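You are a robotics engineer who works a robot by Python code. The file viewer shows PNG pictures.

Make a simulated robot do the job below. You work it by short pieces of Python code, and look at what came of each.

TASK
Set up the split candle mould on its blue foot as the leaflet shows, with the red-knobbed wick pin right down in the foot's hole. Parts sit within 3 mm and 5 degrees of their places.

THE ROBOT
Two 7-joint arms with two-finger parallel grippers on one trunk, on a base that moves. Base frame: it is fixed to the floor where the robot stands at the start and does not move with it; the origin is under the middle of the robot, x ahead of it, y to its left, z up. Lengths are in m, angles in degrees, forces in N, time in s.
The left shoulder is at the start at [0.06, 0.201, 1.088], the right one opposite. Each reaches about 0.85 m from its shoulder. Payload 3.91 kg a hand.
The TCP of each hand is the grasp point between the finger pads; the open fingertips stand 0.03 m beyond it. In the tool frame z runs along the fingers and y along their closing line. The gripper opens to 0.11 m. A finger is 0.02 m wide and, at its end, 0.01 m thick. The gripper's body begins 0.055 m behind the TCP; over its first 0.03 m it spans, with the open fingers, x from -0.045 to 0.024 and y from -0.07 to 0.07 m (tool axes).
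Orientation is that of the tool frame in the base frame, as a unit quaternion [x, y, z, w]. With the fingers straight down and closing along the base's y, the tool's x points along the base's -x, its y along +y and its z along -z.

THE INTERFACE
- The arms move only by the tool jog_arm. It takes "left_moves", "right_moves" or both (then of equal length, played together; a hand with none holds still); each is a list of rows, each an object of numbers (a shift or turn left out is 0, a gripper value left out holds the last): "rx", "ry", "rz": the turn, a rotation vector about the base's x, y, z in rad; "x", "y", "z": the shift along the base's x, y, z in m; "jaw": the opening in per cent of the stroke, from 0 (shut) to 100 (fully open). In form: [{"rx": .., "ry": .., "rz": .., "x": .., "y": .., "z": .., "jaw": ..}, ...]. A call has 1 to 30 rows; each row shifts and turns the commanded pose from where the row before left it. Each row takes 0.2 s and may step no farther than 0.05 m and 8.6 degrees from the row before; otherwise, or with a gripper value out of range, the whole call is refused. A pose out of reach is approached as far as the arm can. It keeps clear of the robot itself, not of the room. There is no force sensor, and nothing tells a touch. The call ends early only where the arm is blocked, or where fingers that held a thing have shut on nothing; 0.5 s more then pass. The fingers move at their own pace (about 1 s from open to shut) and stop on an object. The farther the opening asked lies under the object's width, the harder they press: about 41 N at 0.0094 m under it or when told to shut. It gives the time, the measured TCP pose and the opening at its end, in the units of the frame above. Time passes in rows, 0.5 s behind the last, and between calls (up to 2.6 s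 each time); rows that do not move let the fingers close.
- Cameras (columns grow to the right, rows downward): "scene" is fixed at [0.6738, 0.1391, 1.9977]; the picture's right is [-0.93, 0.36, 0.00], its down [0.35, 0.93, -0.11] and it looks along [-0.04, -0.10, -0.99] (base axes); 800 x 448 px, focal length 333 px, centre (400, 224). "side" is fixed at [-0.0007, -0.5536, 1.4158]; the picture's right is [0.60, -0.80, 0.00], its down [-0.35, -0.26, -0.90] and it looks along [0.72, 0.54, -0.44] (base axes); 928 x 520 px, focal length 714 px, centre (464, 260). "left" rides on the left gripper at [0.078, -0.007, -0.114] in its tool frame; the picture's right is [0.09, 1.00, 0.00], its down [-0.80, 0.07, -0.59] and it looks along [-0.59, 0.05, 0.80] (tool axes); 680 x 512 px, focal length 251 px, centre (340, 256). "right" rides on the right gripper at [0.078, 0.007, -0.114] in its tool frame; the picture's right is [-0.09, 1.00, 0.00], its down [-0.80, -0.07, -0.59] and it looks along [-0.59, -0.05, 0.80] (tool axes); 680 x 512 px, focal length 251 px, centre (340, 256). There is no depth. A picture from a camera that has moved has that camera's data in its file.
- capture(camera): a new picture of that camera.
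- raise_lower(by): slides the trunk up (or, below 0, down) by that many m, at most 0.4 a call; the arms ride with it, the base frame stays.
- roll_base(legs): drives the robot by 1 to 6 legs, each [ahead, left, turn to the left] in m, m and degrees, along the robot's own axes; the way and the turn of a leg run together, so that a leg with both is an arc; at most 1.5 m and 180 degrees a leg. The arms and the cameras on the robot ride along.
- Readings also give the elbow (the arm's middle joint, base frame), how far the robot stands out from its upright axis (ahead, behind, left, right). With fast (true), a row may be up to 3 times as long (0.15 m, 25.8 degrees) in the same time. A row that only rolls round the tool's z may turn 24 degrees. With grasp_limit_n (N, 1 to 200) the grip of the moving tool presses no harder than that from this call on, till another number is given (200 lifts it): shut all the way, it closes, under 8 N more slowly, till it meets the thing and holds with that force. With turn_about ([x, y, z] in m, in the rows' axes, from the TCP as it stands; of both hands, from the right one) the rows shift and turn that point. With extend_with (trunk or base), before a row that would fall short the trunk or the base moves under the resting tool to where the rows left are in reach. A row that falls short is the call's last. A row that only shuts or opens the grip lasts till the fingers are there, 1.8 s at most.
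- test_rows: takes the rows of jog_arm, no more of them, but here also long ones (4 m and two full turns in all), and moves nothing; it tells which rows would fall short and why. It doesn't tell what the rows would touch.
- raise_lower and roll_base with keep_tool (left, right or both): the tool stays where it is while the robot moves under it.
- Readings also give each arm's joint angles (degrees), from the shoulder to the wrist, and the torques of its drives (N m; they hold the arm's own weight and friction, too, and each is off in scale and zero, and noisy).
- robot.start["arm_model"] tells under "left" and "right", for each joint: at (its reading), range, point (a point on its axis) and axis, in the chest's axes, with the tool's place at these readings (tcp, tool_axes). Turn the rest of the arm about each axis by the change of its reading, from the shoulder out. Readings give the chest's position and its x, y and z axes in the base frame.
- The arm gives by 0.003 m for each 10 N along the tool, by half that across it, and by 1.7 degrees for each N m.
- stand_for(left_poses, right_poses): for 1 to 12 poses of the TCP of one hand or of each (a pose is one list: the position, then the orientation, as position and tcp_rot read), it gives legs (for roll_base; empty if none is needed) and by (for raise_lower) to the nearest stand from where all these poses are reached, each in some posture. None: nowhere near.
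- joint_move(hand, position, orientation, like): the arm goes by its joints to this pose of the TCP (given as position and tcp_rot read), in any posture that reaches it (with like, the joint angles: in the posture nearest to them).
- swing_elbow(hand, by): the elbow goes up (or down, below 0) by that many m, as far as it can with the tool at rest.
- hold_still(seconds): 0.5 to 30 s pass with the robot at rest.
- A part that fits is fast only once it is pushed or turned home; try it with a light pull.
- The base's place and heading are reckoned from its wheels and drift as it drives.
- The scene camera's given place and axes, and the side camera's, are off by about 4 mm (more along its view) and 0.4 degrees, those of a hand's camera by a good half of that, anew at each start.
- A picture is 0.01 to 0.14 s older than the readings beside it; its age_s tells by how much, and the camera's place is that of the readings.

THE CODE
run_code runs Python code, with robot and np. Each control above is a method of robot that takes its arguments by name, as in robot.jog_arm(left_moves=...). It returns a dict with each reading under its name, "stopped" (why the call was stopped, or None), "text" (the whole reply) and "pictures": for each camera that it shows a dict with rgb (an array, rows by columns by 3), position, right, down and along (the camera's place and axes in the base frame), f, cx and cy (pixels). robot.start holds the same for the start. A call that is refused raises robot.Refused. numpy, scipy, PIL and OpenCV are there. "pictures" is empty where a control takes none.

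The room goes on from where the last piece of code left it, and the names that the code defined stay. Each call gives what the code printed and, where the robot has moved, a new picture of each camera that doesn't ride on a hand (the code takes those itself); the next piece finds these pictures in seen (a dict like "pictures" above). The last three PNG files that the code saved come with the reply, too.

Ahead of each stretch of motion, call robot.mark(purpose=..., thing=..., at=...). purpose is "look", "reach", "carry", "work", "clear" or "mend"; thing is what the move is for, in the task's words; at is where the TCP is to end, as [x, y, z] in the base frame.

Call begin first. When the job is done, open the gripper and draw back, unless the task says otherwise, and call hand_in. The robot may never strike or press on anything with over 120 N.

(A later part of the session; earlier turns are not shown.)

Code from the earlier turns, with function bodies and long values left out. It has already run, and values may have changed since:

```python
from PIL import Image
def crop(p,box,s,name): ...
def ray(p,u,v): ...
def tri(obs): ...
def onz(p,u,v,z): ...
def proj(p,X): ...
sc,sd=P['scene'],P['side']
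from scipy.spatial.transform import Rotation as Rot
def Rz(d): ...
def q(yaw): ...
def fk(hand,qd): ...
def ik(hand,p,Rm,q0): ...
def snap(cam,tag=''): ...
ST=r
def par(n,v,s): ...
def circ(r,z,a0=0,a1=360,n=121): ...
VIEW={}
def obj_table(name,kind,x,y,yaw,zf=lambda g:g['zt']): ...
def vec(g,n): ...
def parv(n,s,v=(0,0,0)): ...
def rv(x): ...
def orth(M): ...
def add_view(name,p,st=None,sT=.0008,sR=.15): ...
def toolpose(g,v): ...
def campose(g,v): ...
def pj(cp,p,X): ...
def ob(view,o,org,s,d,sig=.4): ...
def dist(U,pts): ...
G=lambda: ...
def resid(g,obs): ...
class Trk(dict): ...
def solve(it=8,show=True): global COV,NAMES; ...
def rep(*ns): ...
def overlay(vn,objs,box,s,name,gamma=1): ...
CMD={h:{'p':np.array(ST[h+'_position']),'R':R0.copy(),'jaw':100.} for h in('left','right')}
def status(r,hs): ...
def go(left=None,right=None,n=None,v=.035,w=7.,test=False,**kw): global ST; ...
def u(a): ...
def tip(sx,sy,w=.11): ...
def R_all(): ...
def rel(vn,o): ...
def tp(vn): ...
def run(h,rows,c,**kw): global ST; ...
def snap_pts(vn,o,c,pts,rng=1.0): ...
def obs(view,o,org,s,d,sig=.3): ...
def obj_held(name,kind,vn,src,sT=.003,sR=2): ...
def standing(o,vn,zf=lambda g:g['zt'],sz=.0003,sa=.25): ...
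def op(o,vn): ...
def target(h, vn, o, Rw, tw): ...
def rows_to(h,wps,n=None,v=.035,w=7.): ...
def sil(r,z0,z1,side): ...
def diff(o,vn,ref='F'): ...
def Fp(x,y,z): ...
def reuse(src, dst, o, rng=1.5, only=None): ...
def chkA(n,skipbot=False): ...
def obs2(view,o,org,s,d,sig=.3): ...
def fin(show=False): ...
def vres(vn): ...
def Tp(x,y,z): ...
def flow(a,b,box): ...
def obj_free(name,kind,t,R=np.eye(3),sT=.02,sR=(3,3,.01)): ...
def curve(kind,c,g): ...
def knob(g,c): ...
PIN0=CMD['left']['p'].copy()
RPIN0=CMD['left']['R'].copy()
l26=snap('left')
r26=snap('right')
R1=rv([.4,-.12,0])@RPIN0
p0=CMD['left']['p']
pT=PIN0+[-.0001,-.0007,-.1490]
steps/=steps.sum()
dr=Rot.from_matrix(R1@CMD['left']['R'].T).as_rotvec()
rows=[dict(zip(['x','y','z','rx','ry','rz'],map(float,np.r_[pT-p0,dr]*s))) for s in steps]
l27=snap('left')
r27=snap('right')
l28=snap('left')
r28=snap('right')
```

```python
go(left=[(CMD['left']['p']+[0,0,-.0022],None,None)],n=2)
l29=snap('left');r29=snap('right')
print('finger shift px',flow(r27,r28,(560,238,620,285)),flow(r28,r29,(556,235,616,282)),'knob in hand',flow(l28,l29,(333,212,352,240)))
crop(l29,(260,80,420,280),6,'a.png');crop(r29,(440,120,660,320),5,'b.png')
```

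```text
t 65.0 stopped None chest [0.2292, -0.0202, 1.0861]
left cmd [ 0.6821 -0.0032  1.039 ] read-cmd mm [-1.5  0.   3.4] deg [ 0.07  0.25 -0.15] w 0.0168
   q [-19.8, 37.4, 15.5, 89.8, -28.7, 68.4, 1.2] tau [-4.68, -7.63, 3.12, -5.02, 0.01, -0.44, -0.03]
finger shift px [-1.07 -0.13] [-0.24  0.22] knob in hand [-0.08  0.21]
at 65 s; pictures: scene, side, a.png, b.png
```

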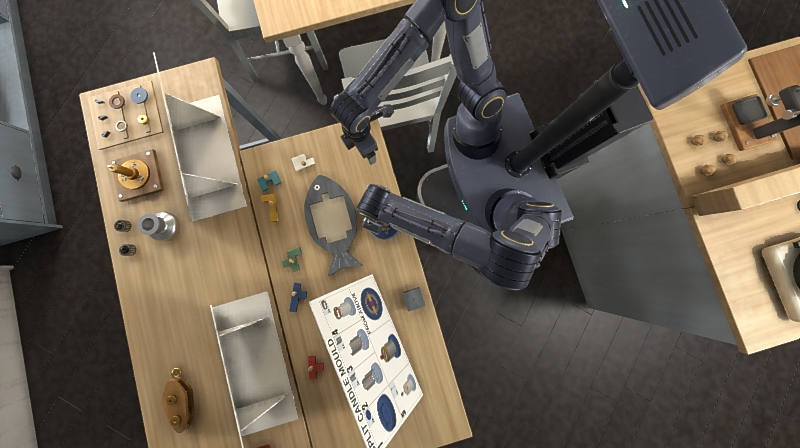

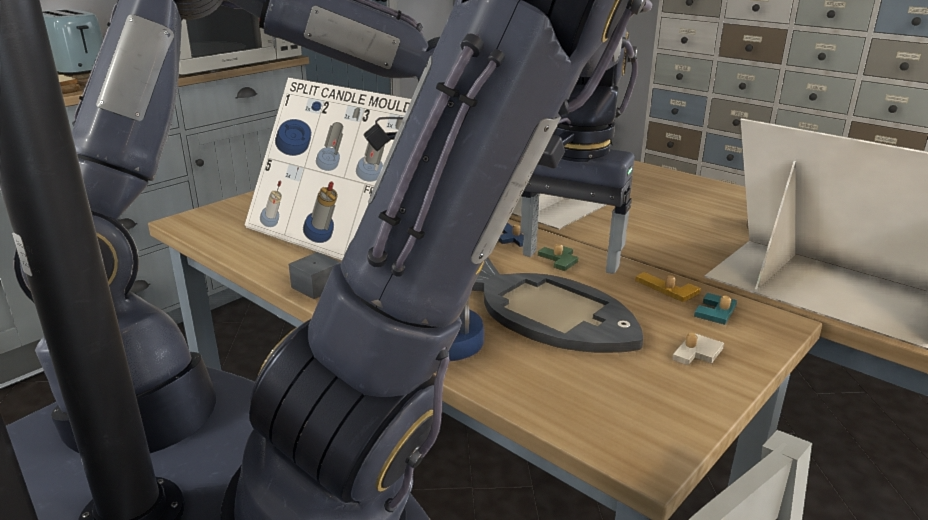

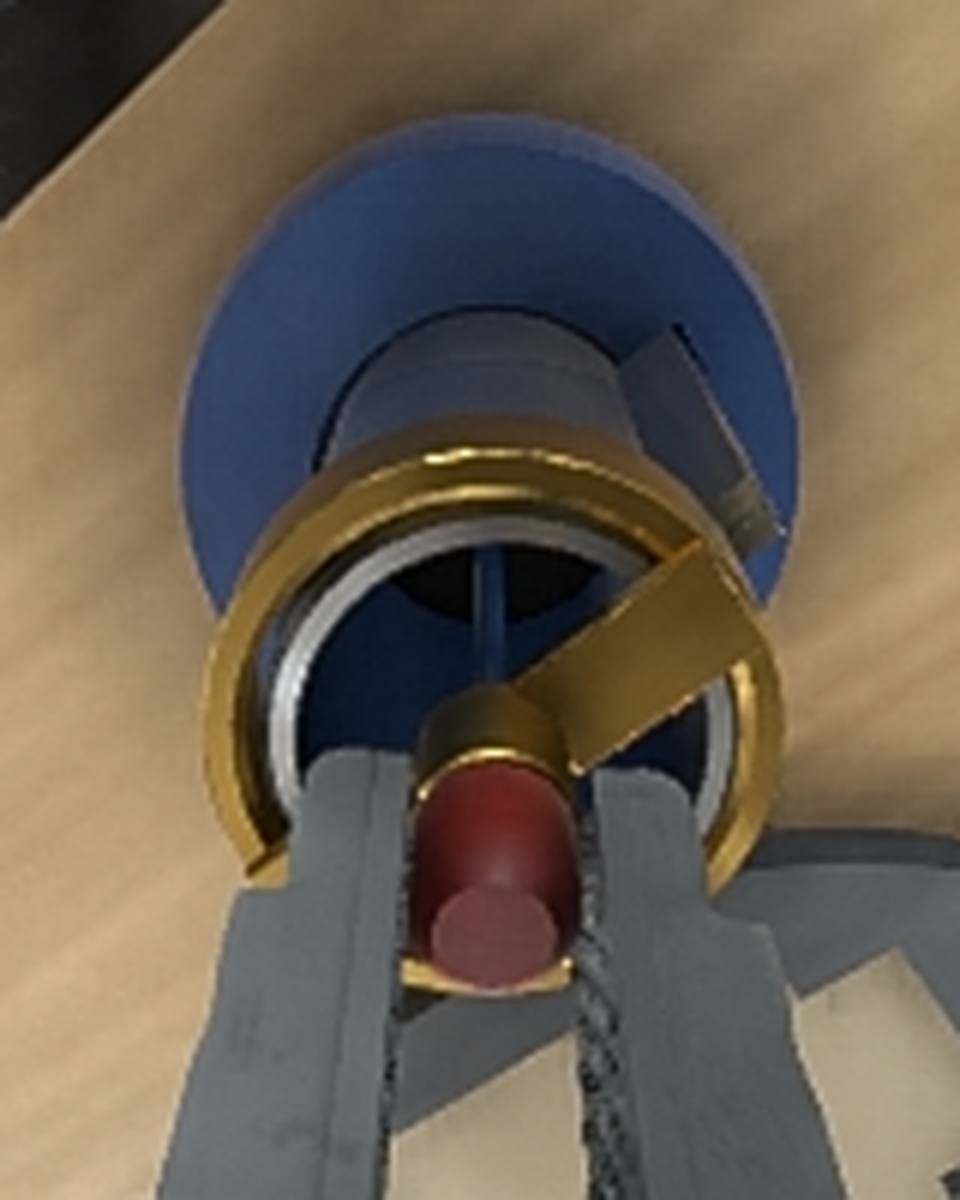

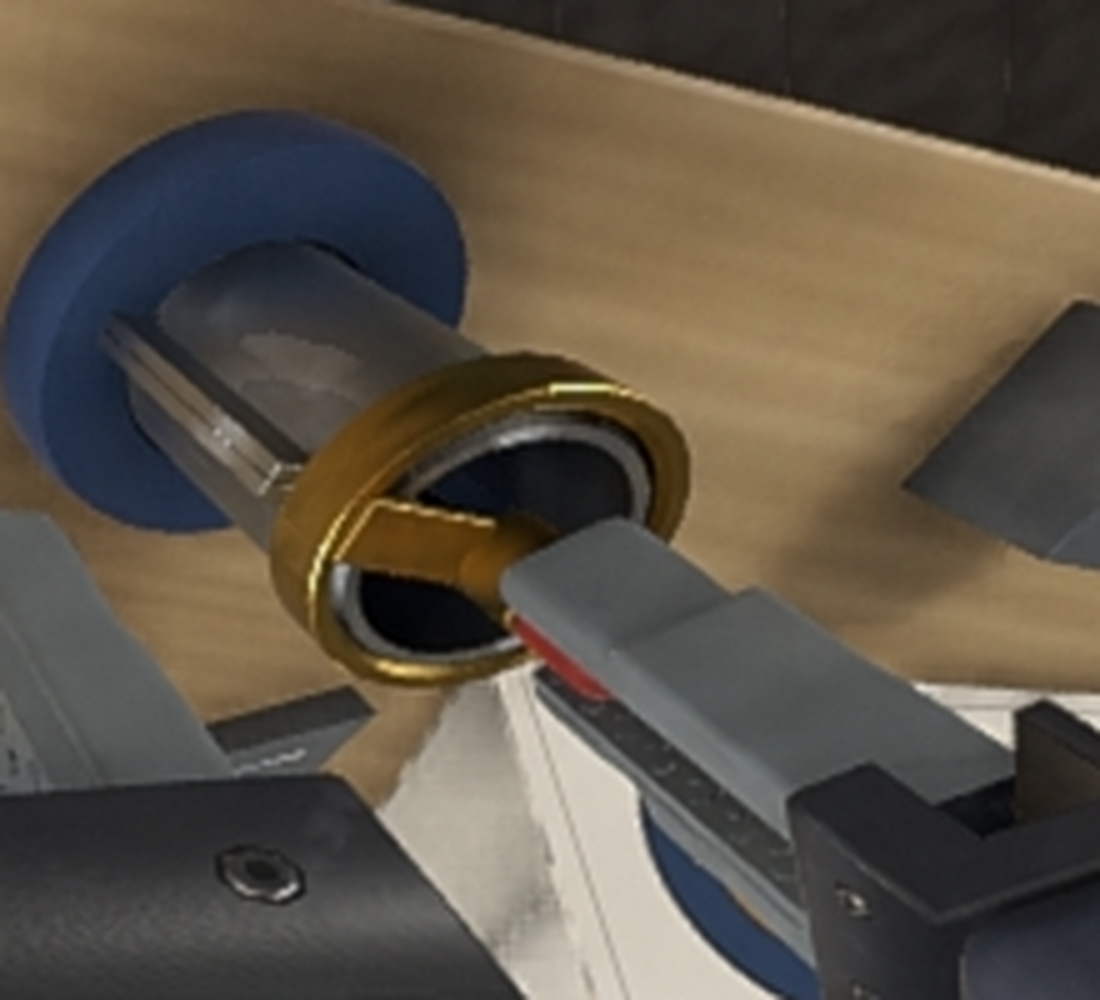

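```python
p0=CMD['left']['p'];pT=np.array([.63,.13,1.17])
robot.mark(purpose="clear",thing="red-knobbed wick pin",at=[float(x) for x in pT])
CMD['left']['jaw']=45.
rows,c=rows_to('left',[(p0+[0,0,.02],None,50),(p0+[0,0,.05],None,60),(pT,-35,90)],v=.03)
run('left',[{'jaw':45}]+rows,c)
```

```text
t 68.5 stopped None chest [0.2292, -0.0199, 1.086]
left cmd [0.63 0.13 1.17] read-cmd mm [-0.9 -1.1  0.1] deg [ 0.11 -0.03 -0.17] w 0.0998
   q [-12.2, 11.7, 13.2, 93.1, -21.0, 84.8, -6.1] tau [-4.39, -5.9, 3.59, -8.01, -0.01, 0.16, 0.06]
at 69 s; pictures: scene, side
```

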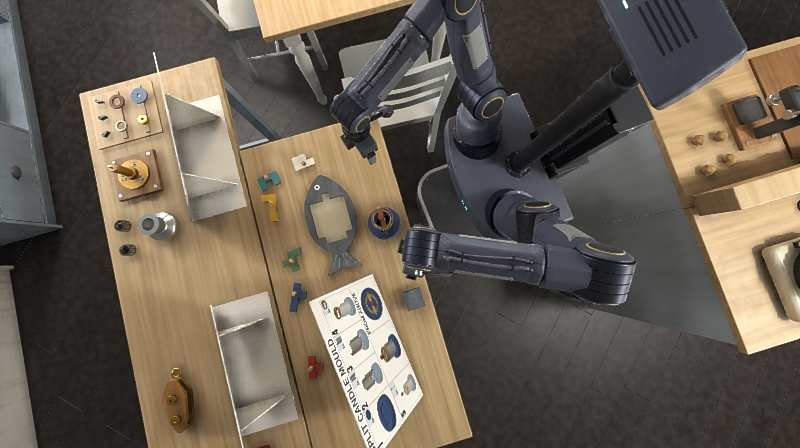

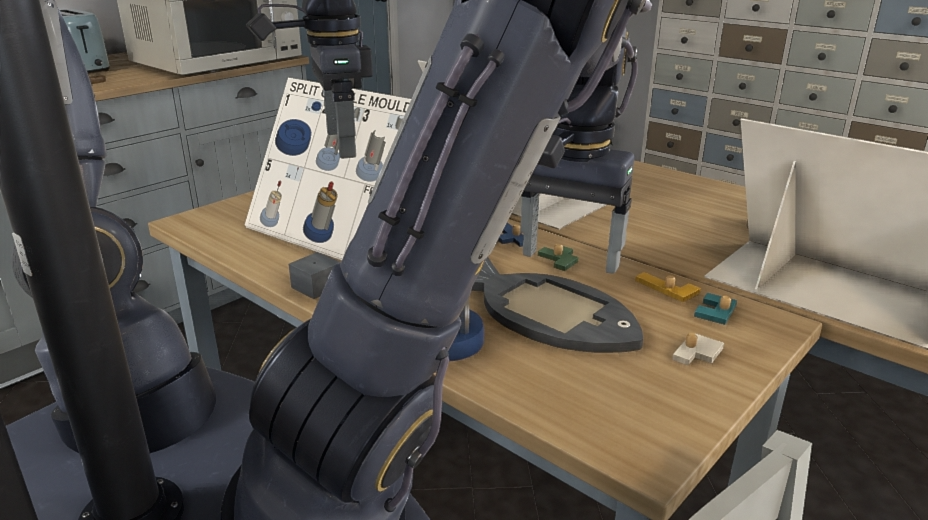

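```python
l30=snap('left');add_view('l30',l30,ST);r30=snap('right');add_view('r30',r30,ST);s30=snap('scene')
crop(l30,(230,130,380,290),8,'a.png');crop(r30,(440,120,640,290),7,'b.png')
im=Image.new('RGB',(1500,1100))
for i,p in enumerate((sc,s30)):im.paste(Image.fromarray(p['rgb']).crop((250,115,437,390)).resize((748,1100),Image.LANCZOS),(750*i,0))
im.save('c.png')
```

```text
at 69 s; pictures: a.png, b.png, c.png
```

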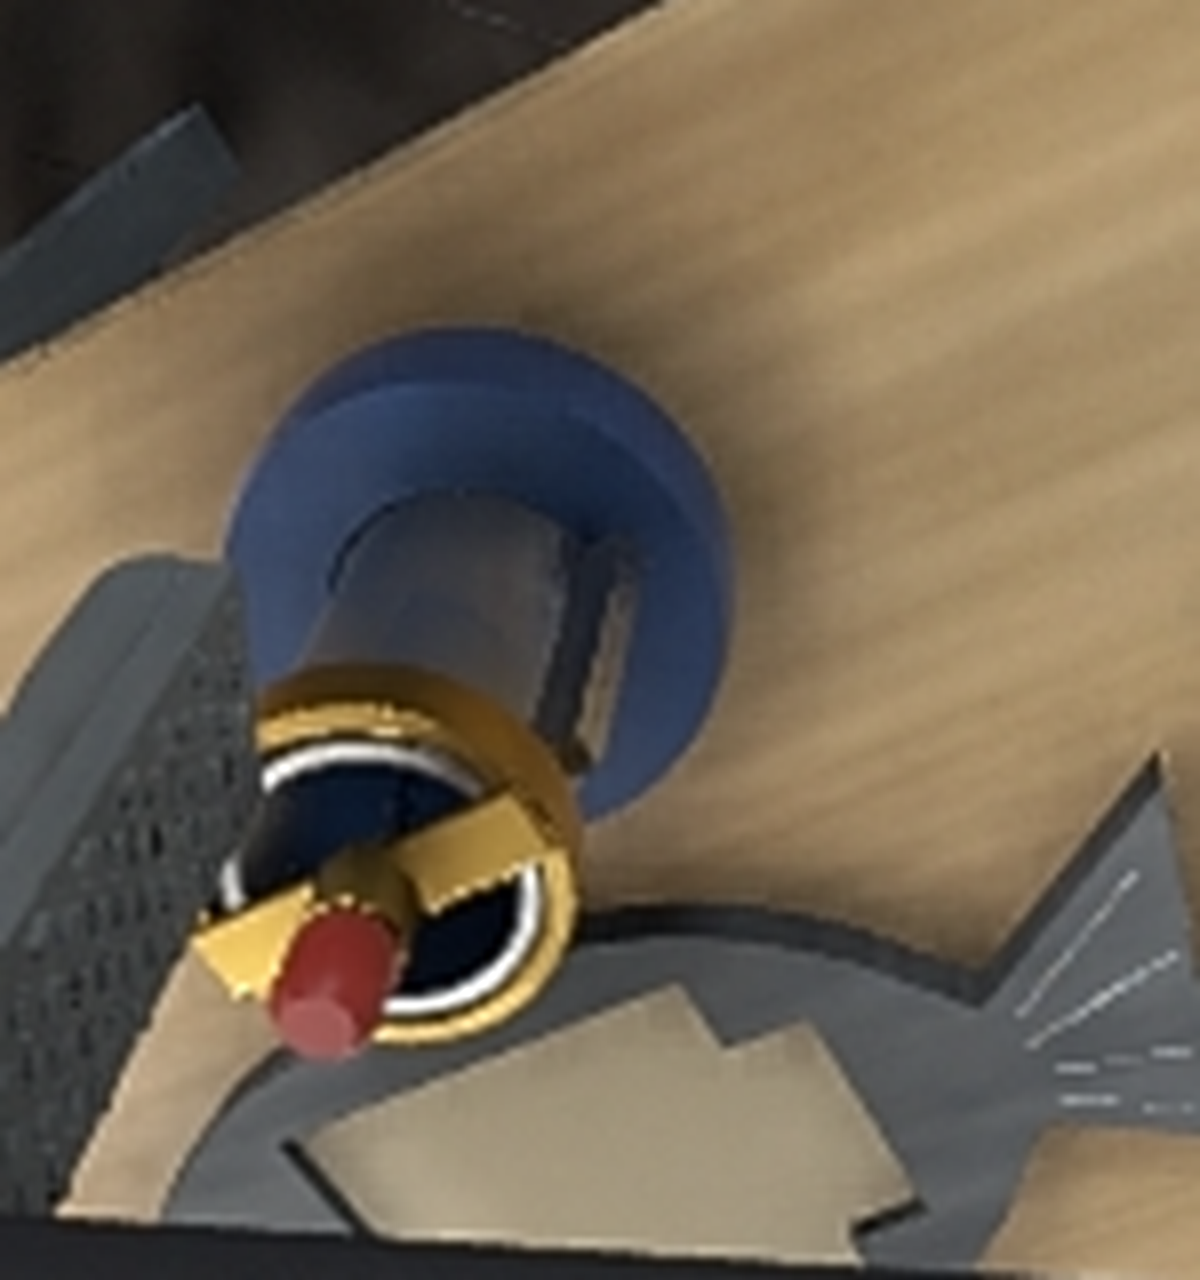

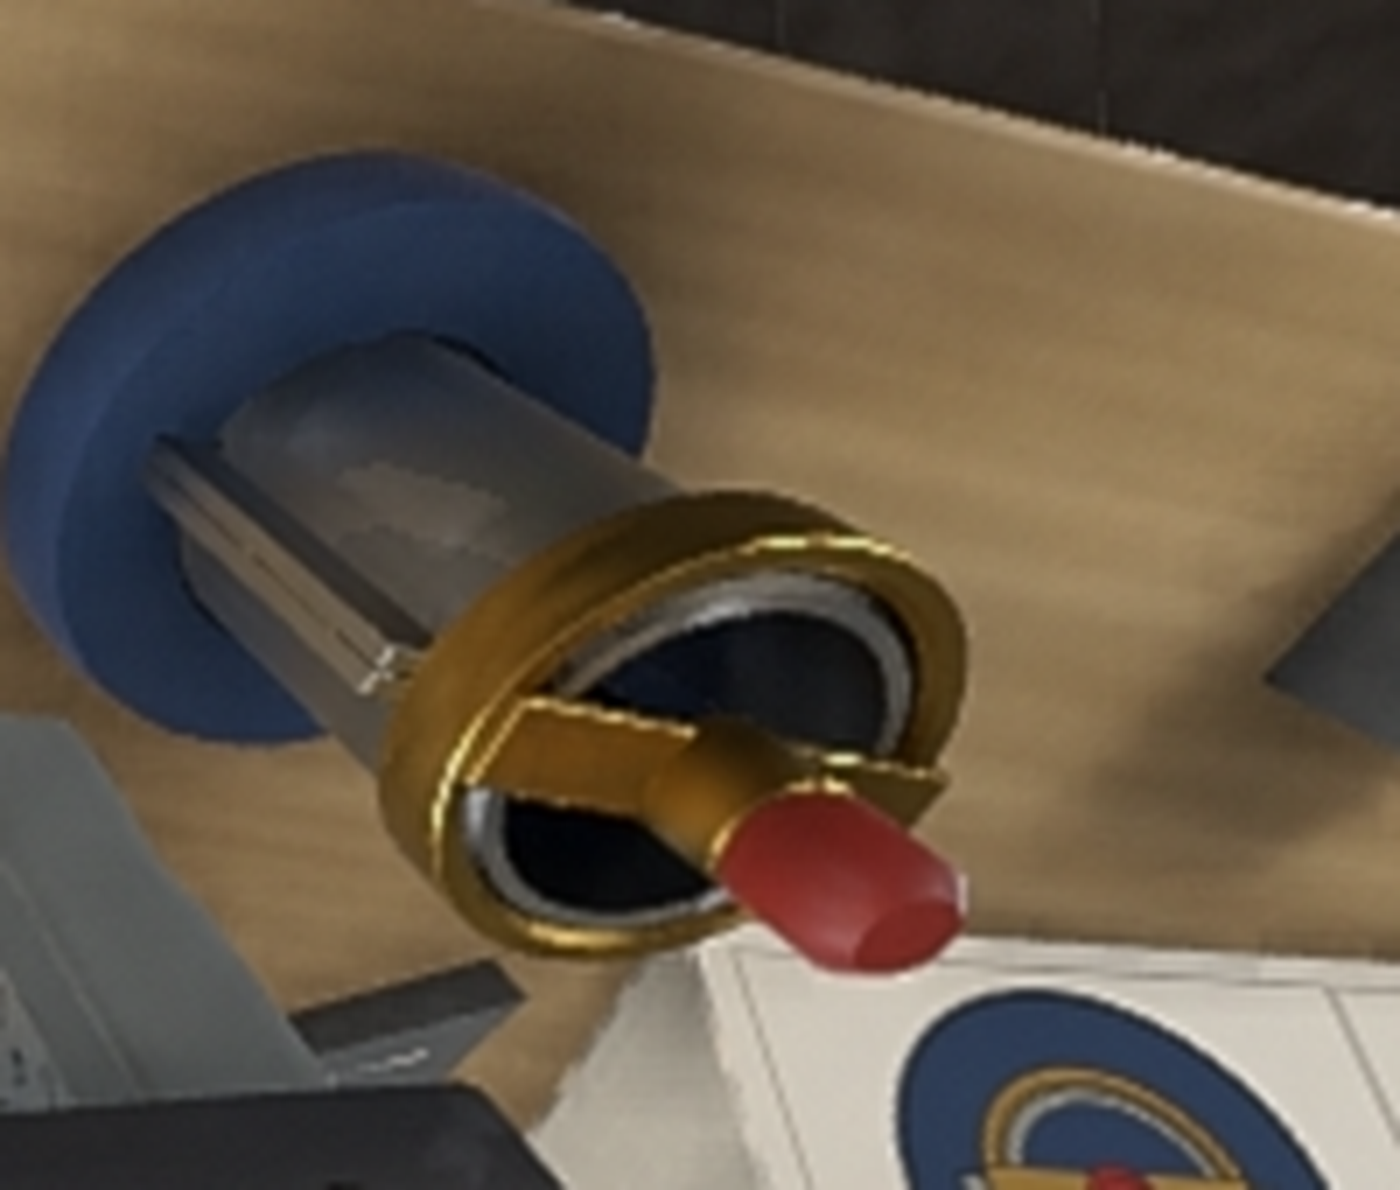

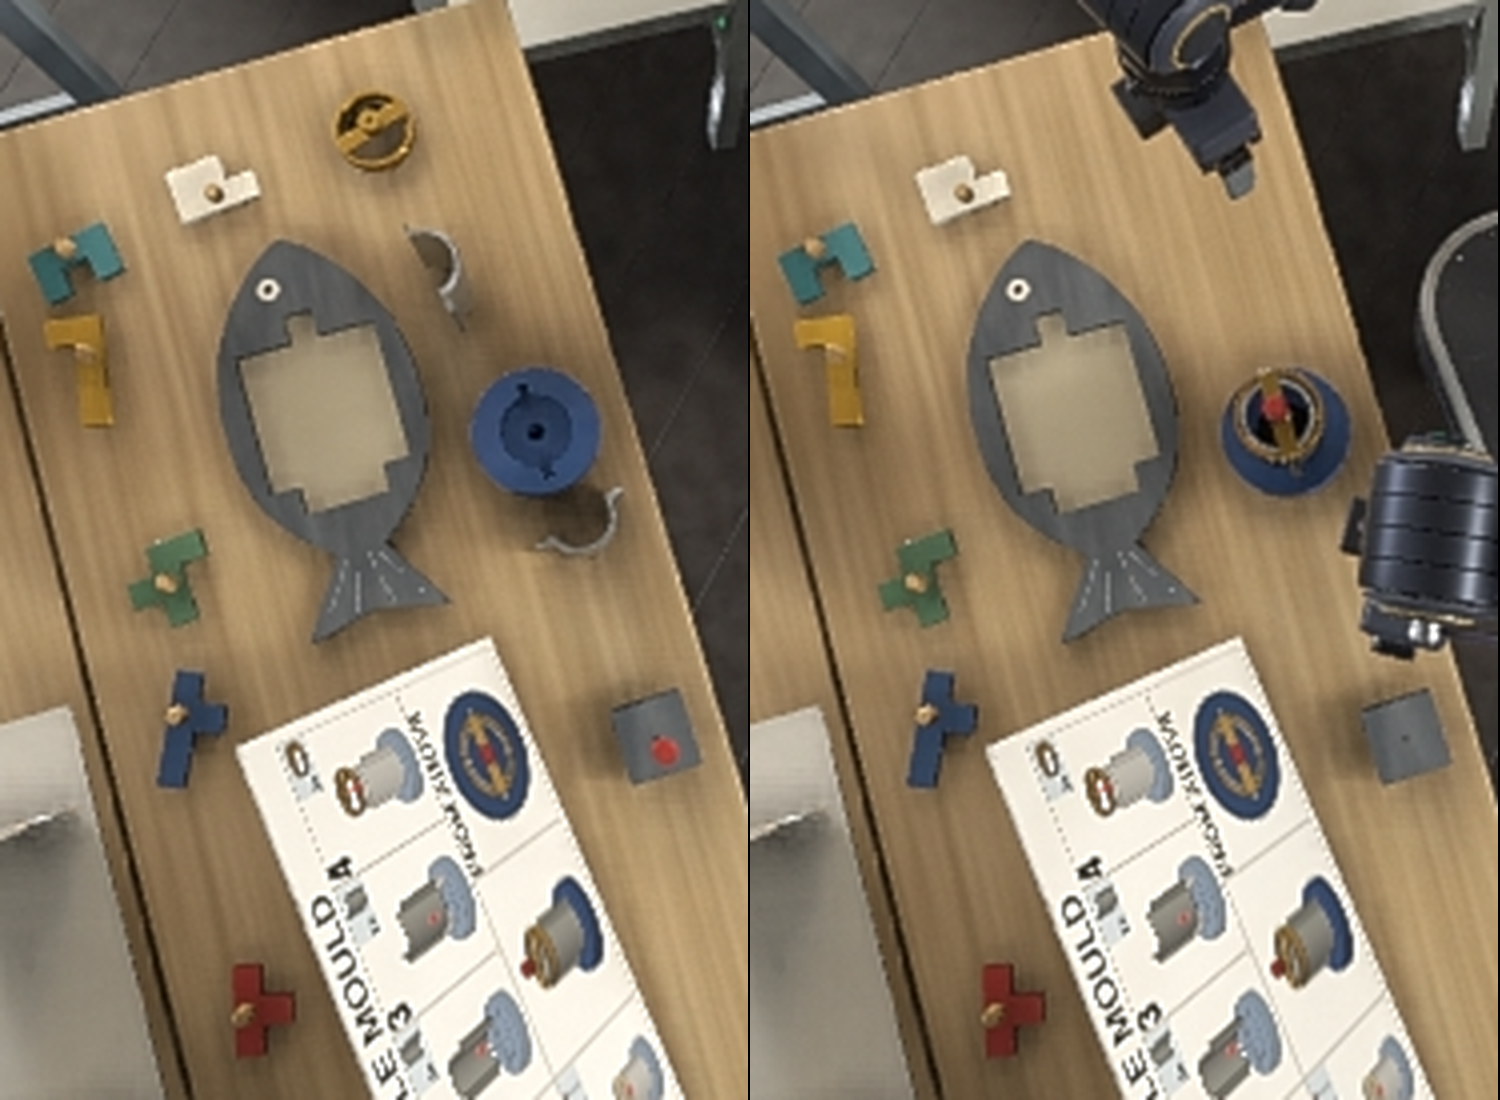

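```python
R,t=op('Gp','r23');obj_free('Ge','ring',t,R,.003,(1,1,2));obj_free('Pe','pin',t+[0,0,.035],np.eye(3),.005,(1,1,.01));R,t=op('T','r23');obj_free('Te','tube',t,R,.002,(1,1,2))
obs2('r30','Ge',(440,120),7,{'bo':[(383,745),(430,657),(510,578),(610,518),(720,490),(790,498)],'to':[(928,574),(967,640),(955,730),(700,938),(600,959),(510,945),(430,830),(468,724),(600,604),(720,549)],'bc--':(527,693),'bc+-':(468,785),'bc-+':(950,778)})
obs2('r30','Te',(440,120),7,{'ti':[(620,668),(700,625),(790,611),(860,638),(884,700),(501,830),(520,889),(590,913),(670,903)],'fc--':(386,648),'fc+-':(356,692),'fe+-':[(190,525),(300,635)]})
obs2('r30','F',(440,120),7,{'bot':[(6,480),(45,372),(130,262),(240,182),(370,148),(470,163)],'top':[(590,243),(644,330),(651,420),(130,713),(230,744),(300,740)]})
obs2('r30','Pe',(440,120),7,{knob:[(722,860),(750,818),(810,793),(890,820),(950,867),(966,915),(930,960),(870,974),(810,960),(760,917)]})
obs2('l30','F',(230,130),8,{'bot':[(350,355),(470,324),(590,355),(690,445),(733,570)],'top':[(240,500),(420,381),(700,730),(630,802)]})
obs2('l30','Ge',(230,130),8,{'bo':[(300,668),(400,665),(500,703)],'to':[(577,910),(540,990),(470,1035),(410,1046)],'bc--':(190,940),'bc-+':(510,793)})
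obs2('l30','Te',(230,130),8,{'ti':[(310,772),(380,761),(450,782),(523,900),(495,965),(430,998)]})
obs2('l30','Pe',(230,130),8,{knob:[(350,910),(305,930),(283,975),(271,1010),(295,1052),(330,1060),(370,1040),(396,970)]})
fin()
for o in('Te','Ge','Pe'):diff(o,'r30')
diff('Pe','r30','Ge');rep('rhH','Hp','pL')
```

```text
Gp pos [ 0.6806 -0.0041  0.9735] yaw -4.36 lean [-0.13 -0.47]
T pos [ 0.6816 -0.0037  0.8796] yaw -4.11 lean [ 0. -0.]
Te in F mm/yaw/lean [-0.07 -0.71 17.72  0.9   0.32  0.14] +- [0.65 0.98 0.43 0.51 0.33 0.46]
Ge in F mm/yaw/lean [ -0.08  -0.62 111.24  -0.05  -0.13  -0.48] +- [0.25 0.32 0.42 0.4  0.36 0.32]
Pe in F mm/yaw/lean [ -0.09  -0.98 146.06   4.29  -0.45  -0.47] +- [0.33 0.39 0.8  0.12 0.76 0.88]
Pe in Ge mm/yaw/lean [ 0.07 -0.07 34.82  4.35 -0.31  0.01] +- [0.27 0.33 0.74 0.39 0.84 0.94]
rhH=0.0352(0.0001)  Hp=0.0173(0.0002)  pL=0.1412(0.0011)
at 69 s; pictures: none, as the robot has not moved
```

Request:
hand_in()

```text
Handed in.
```

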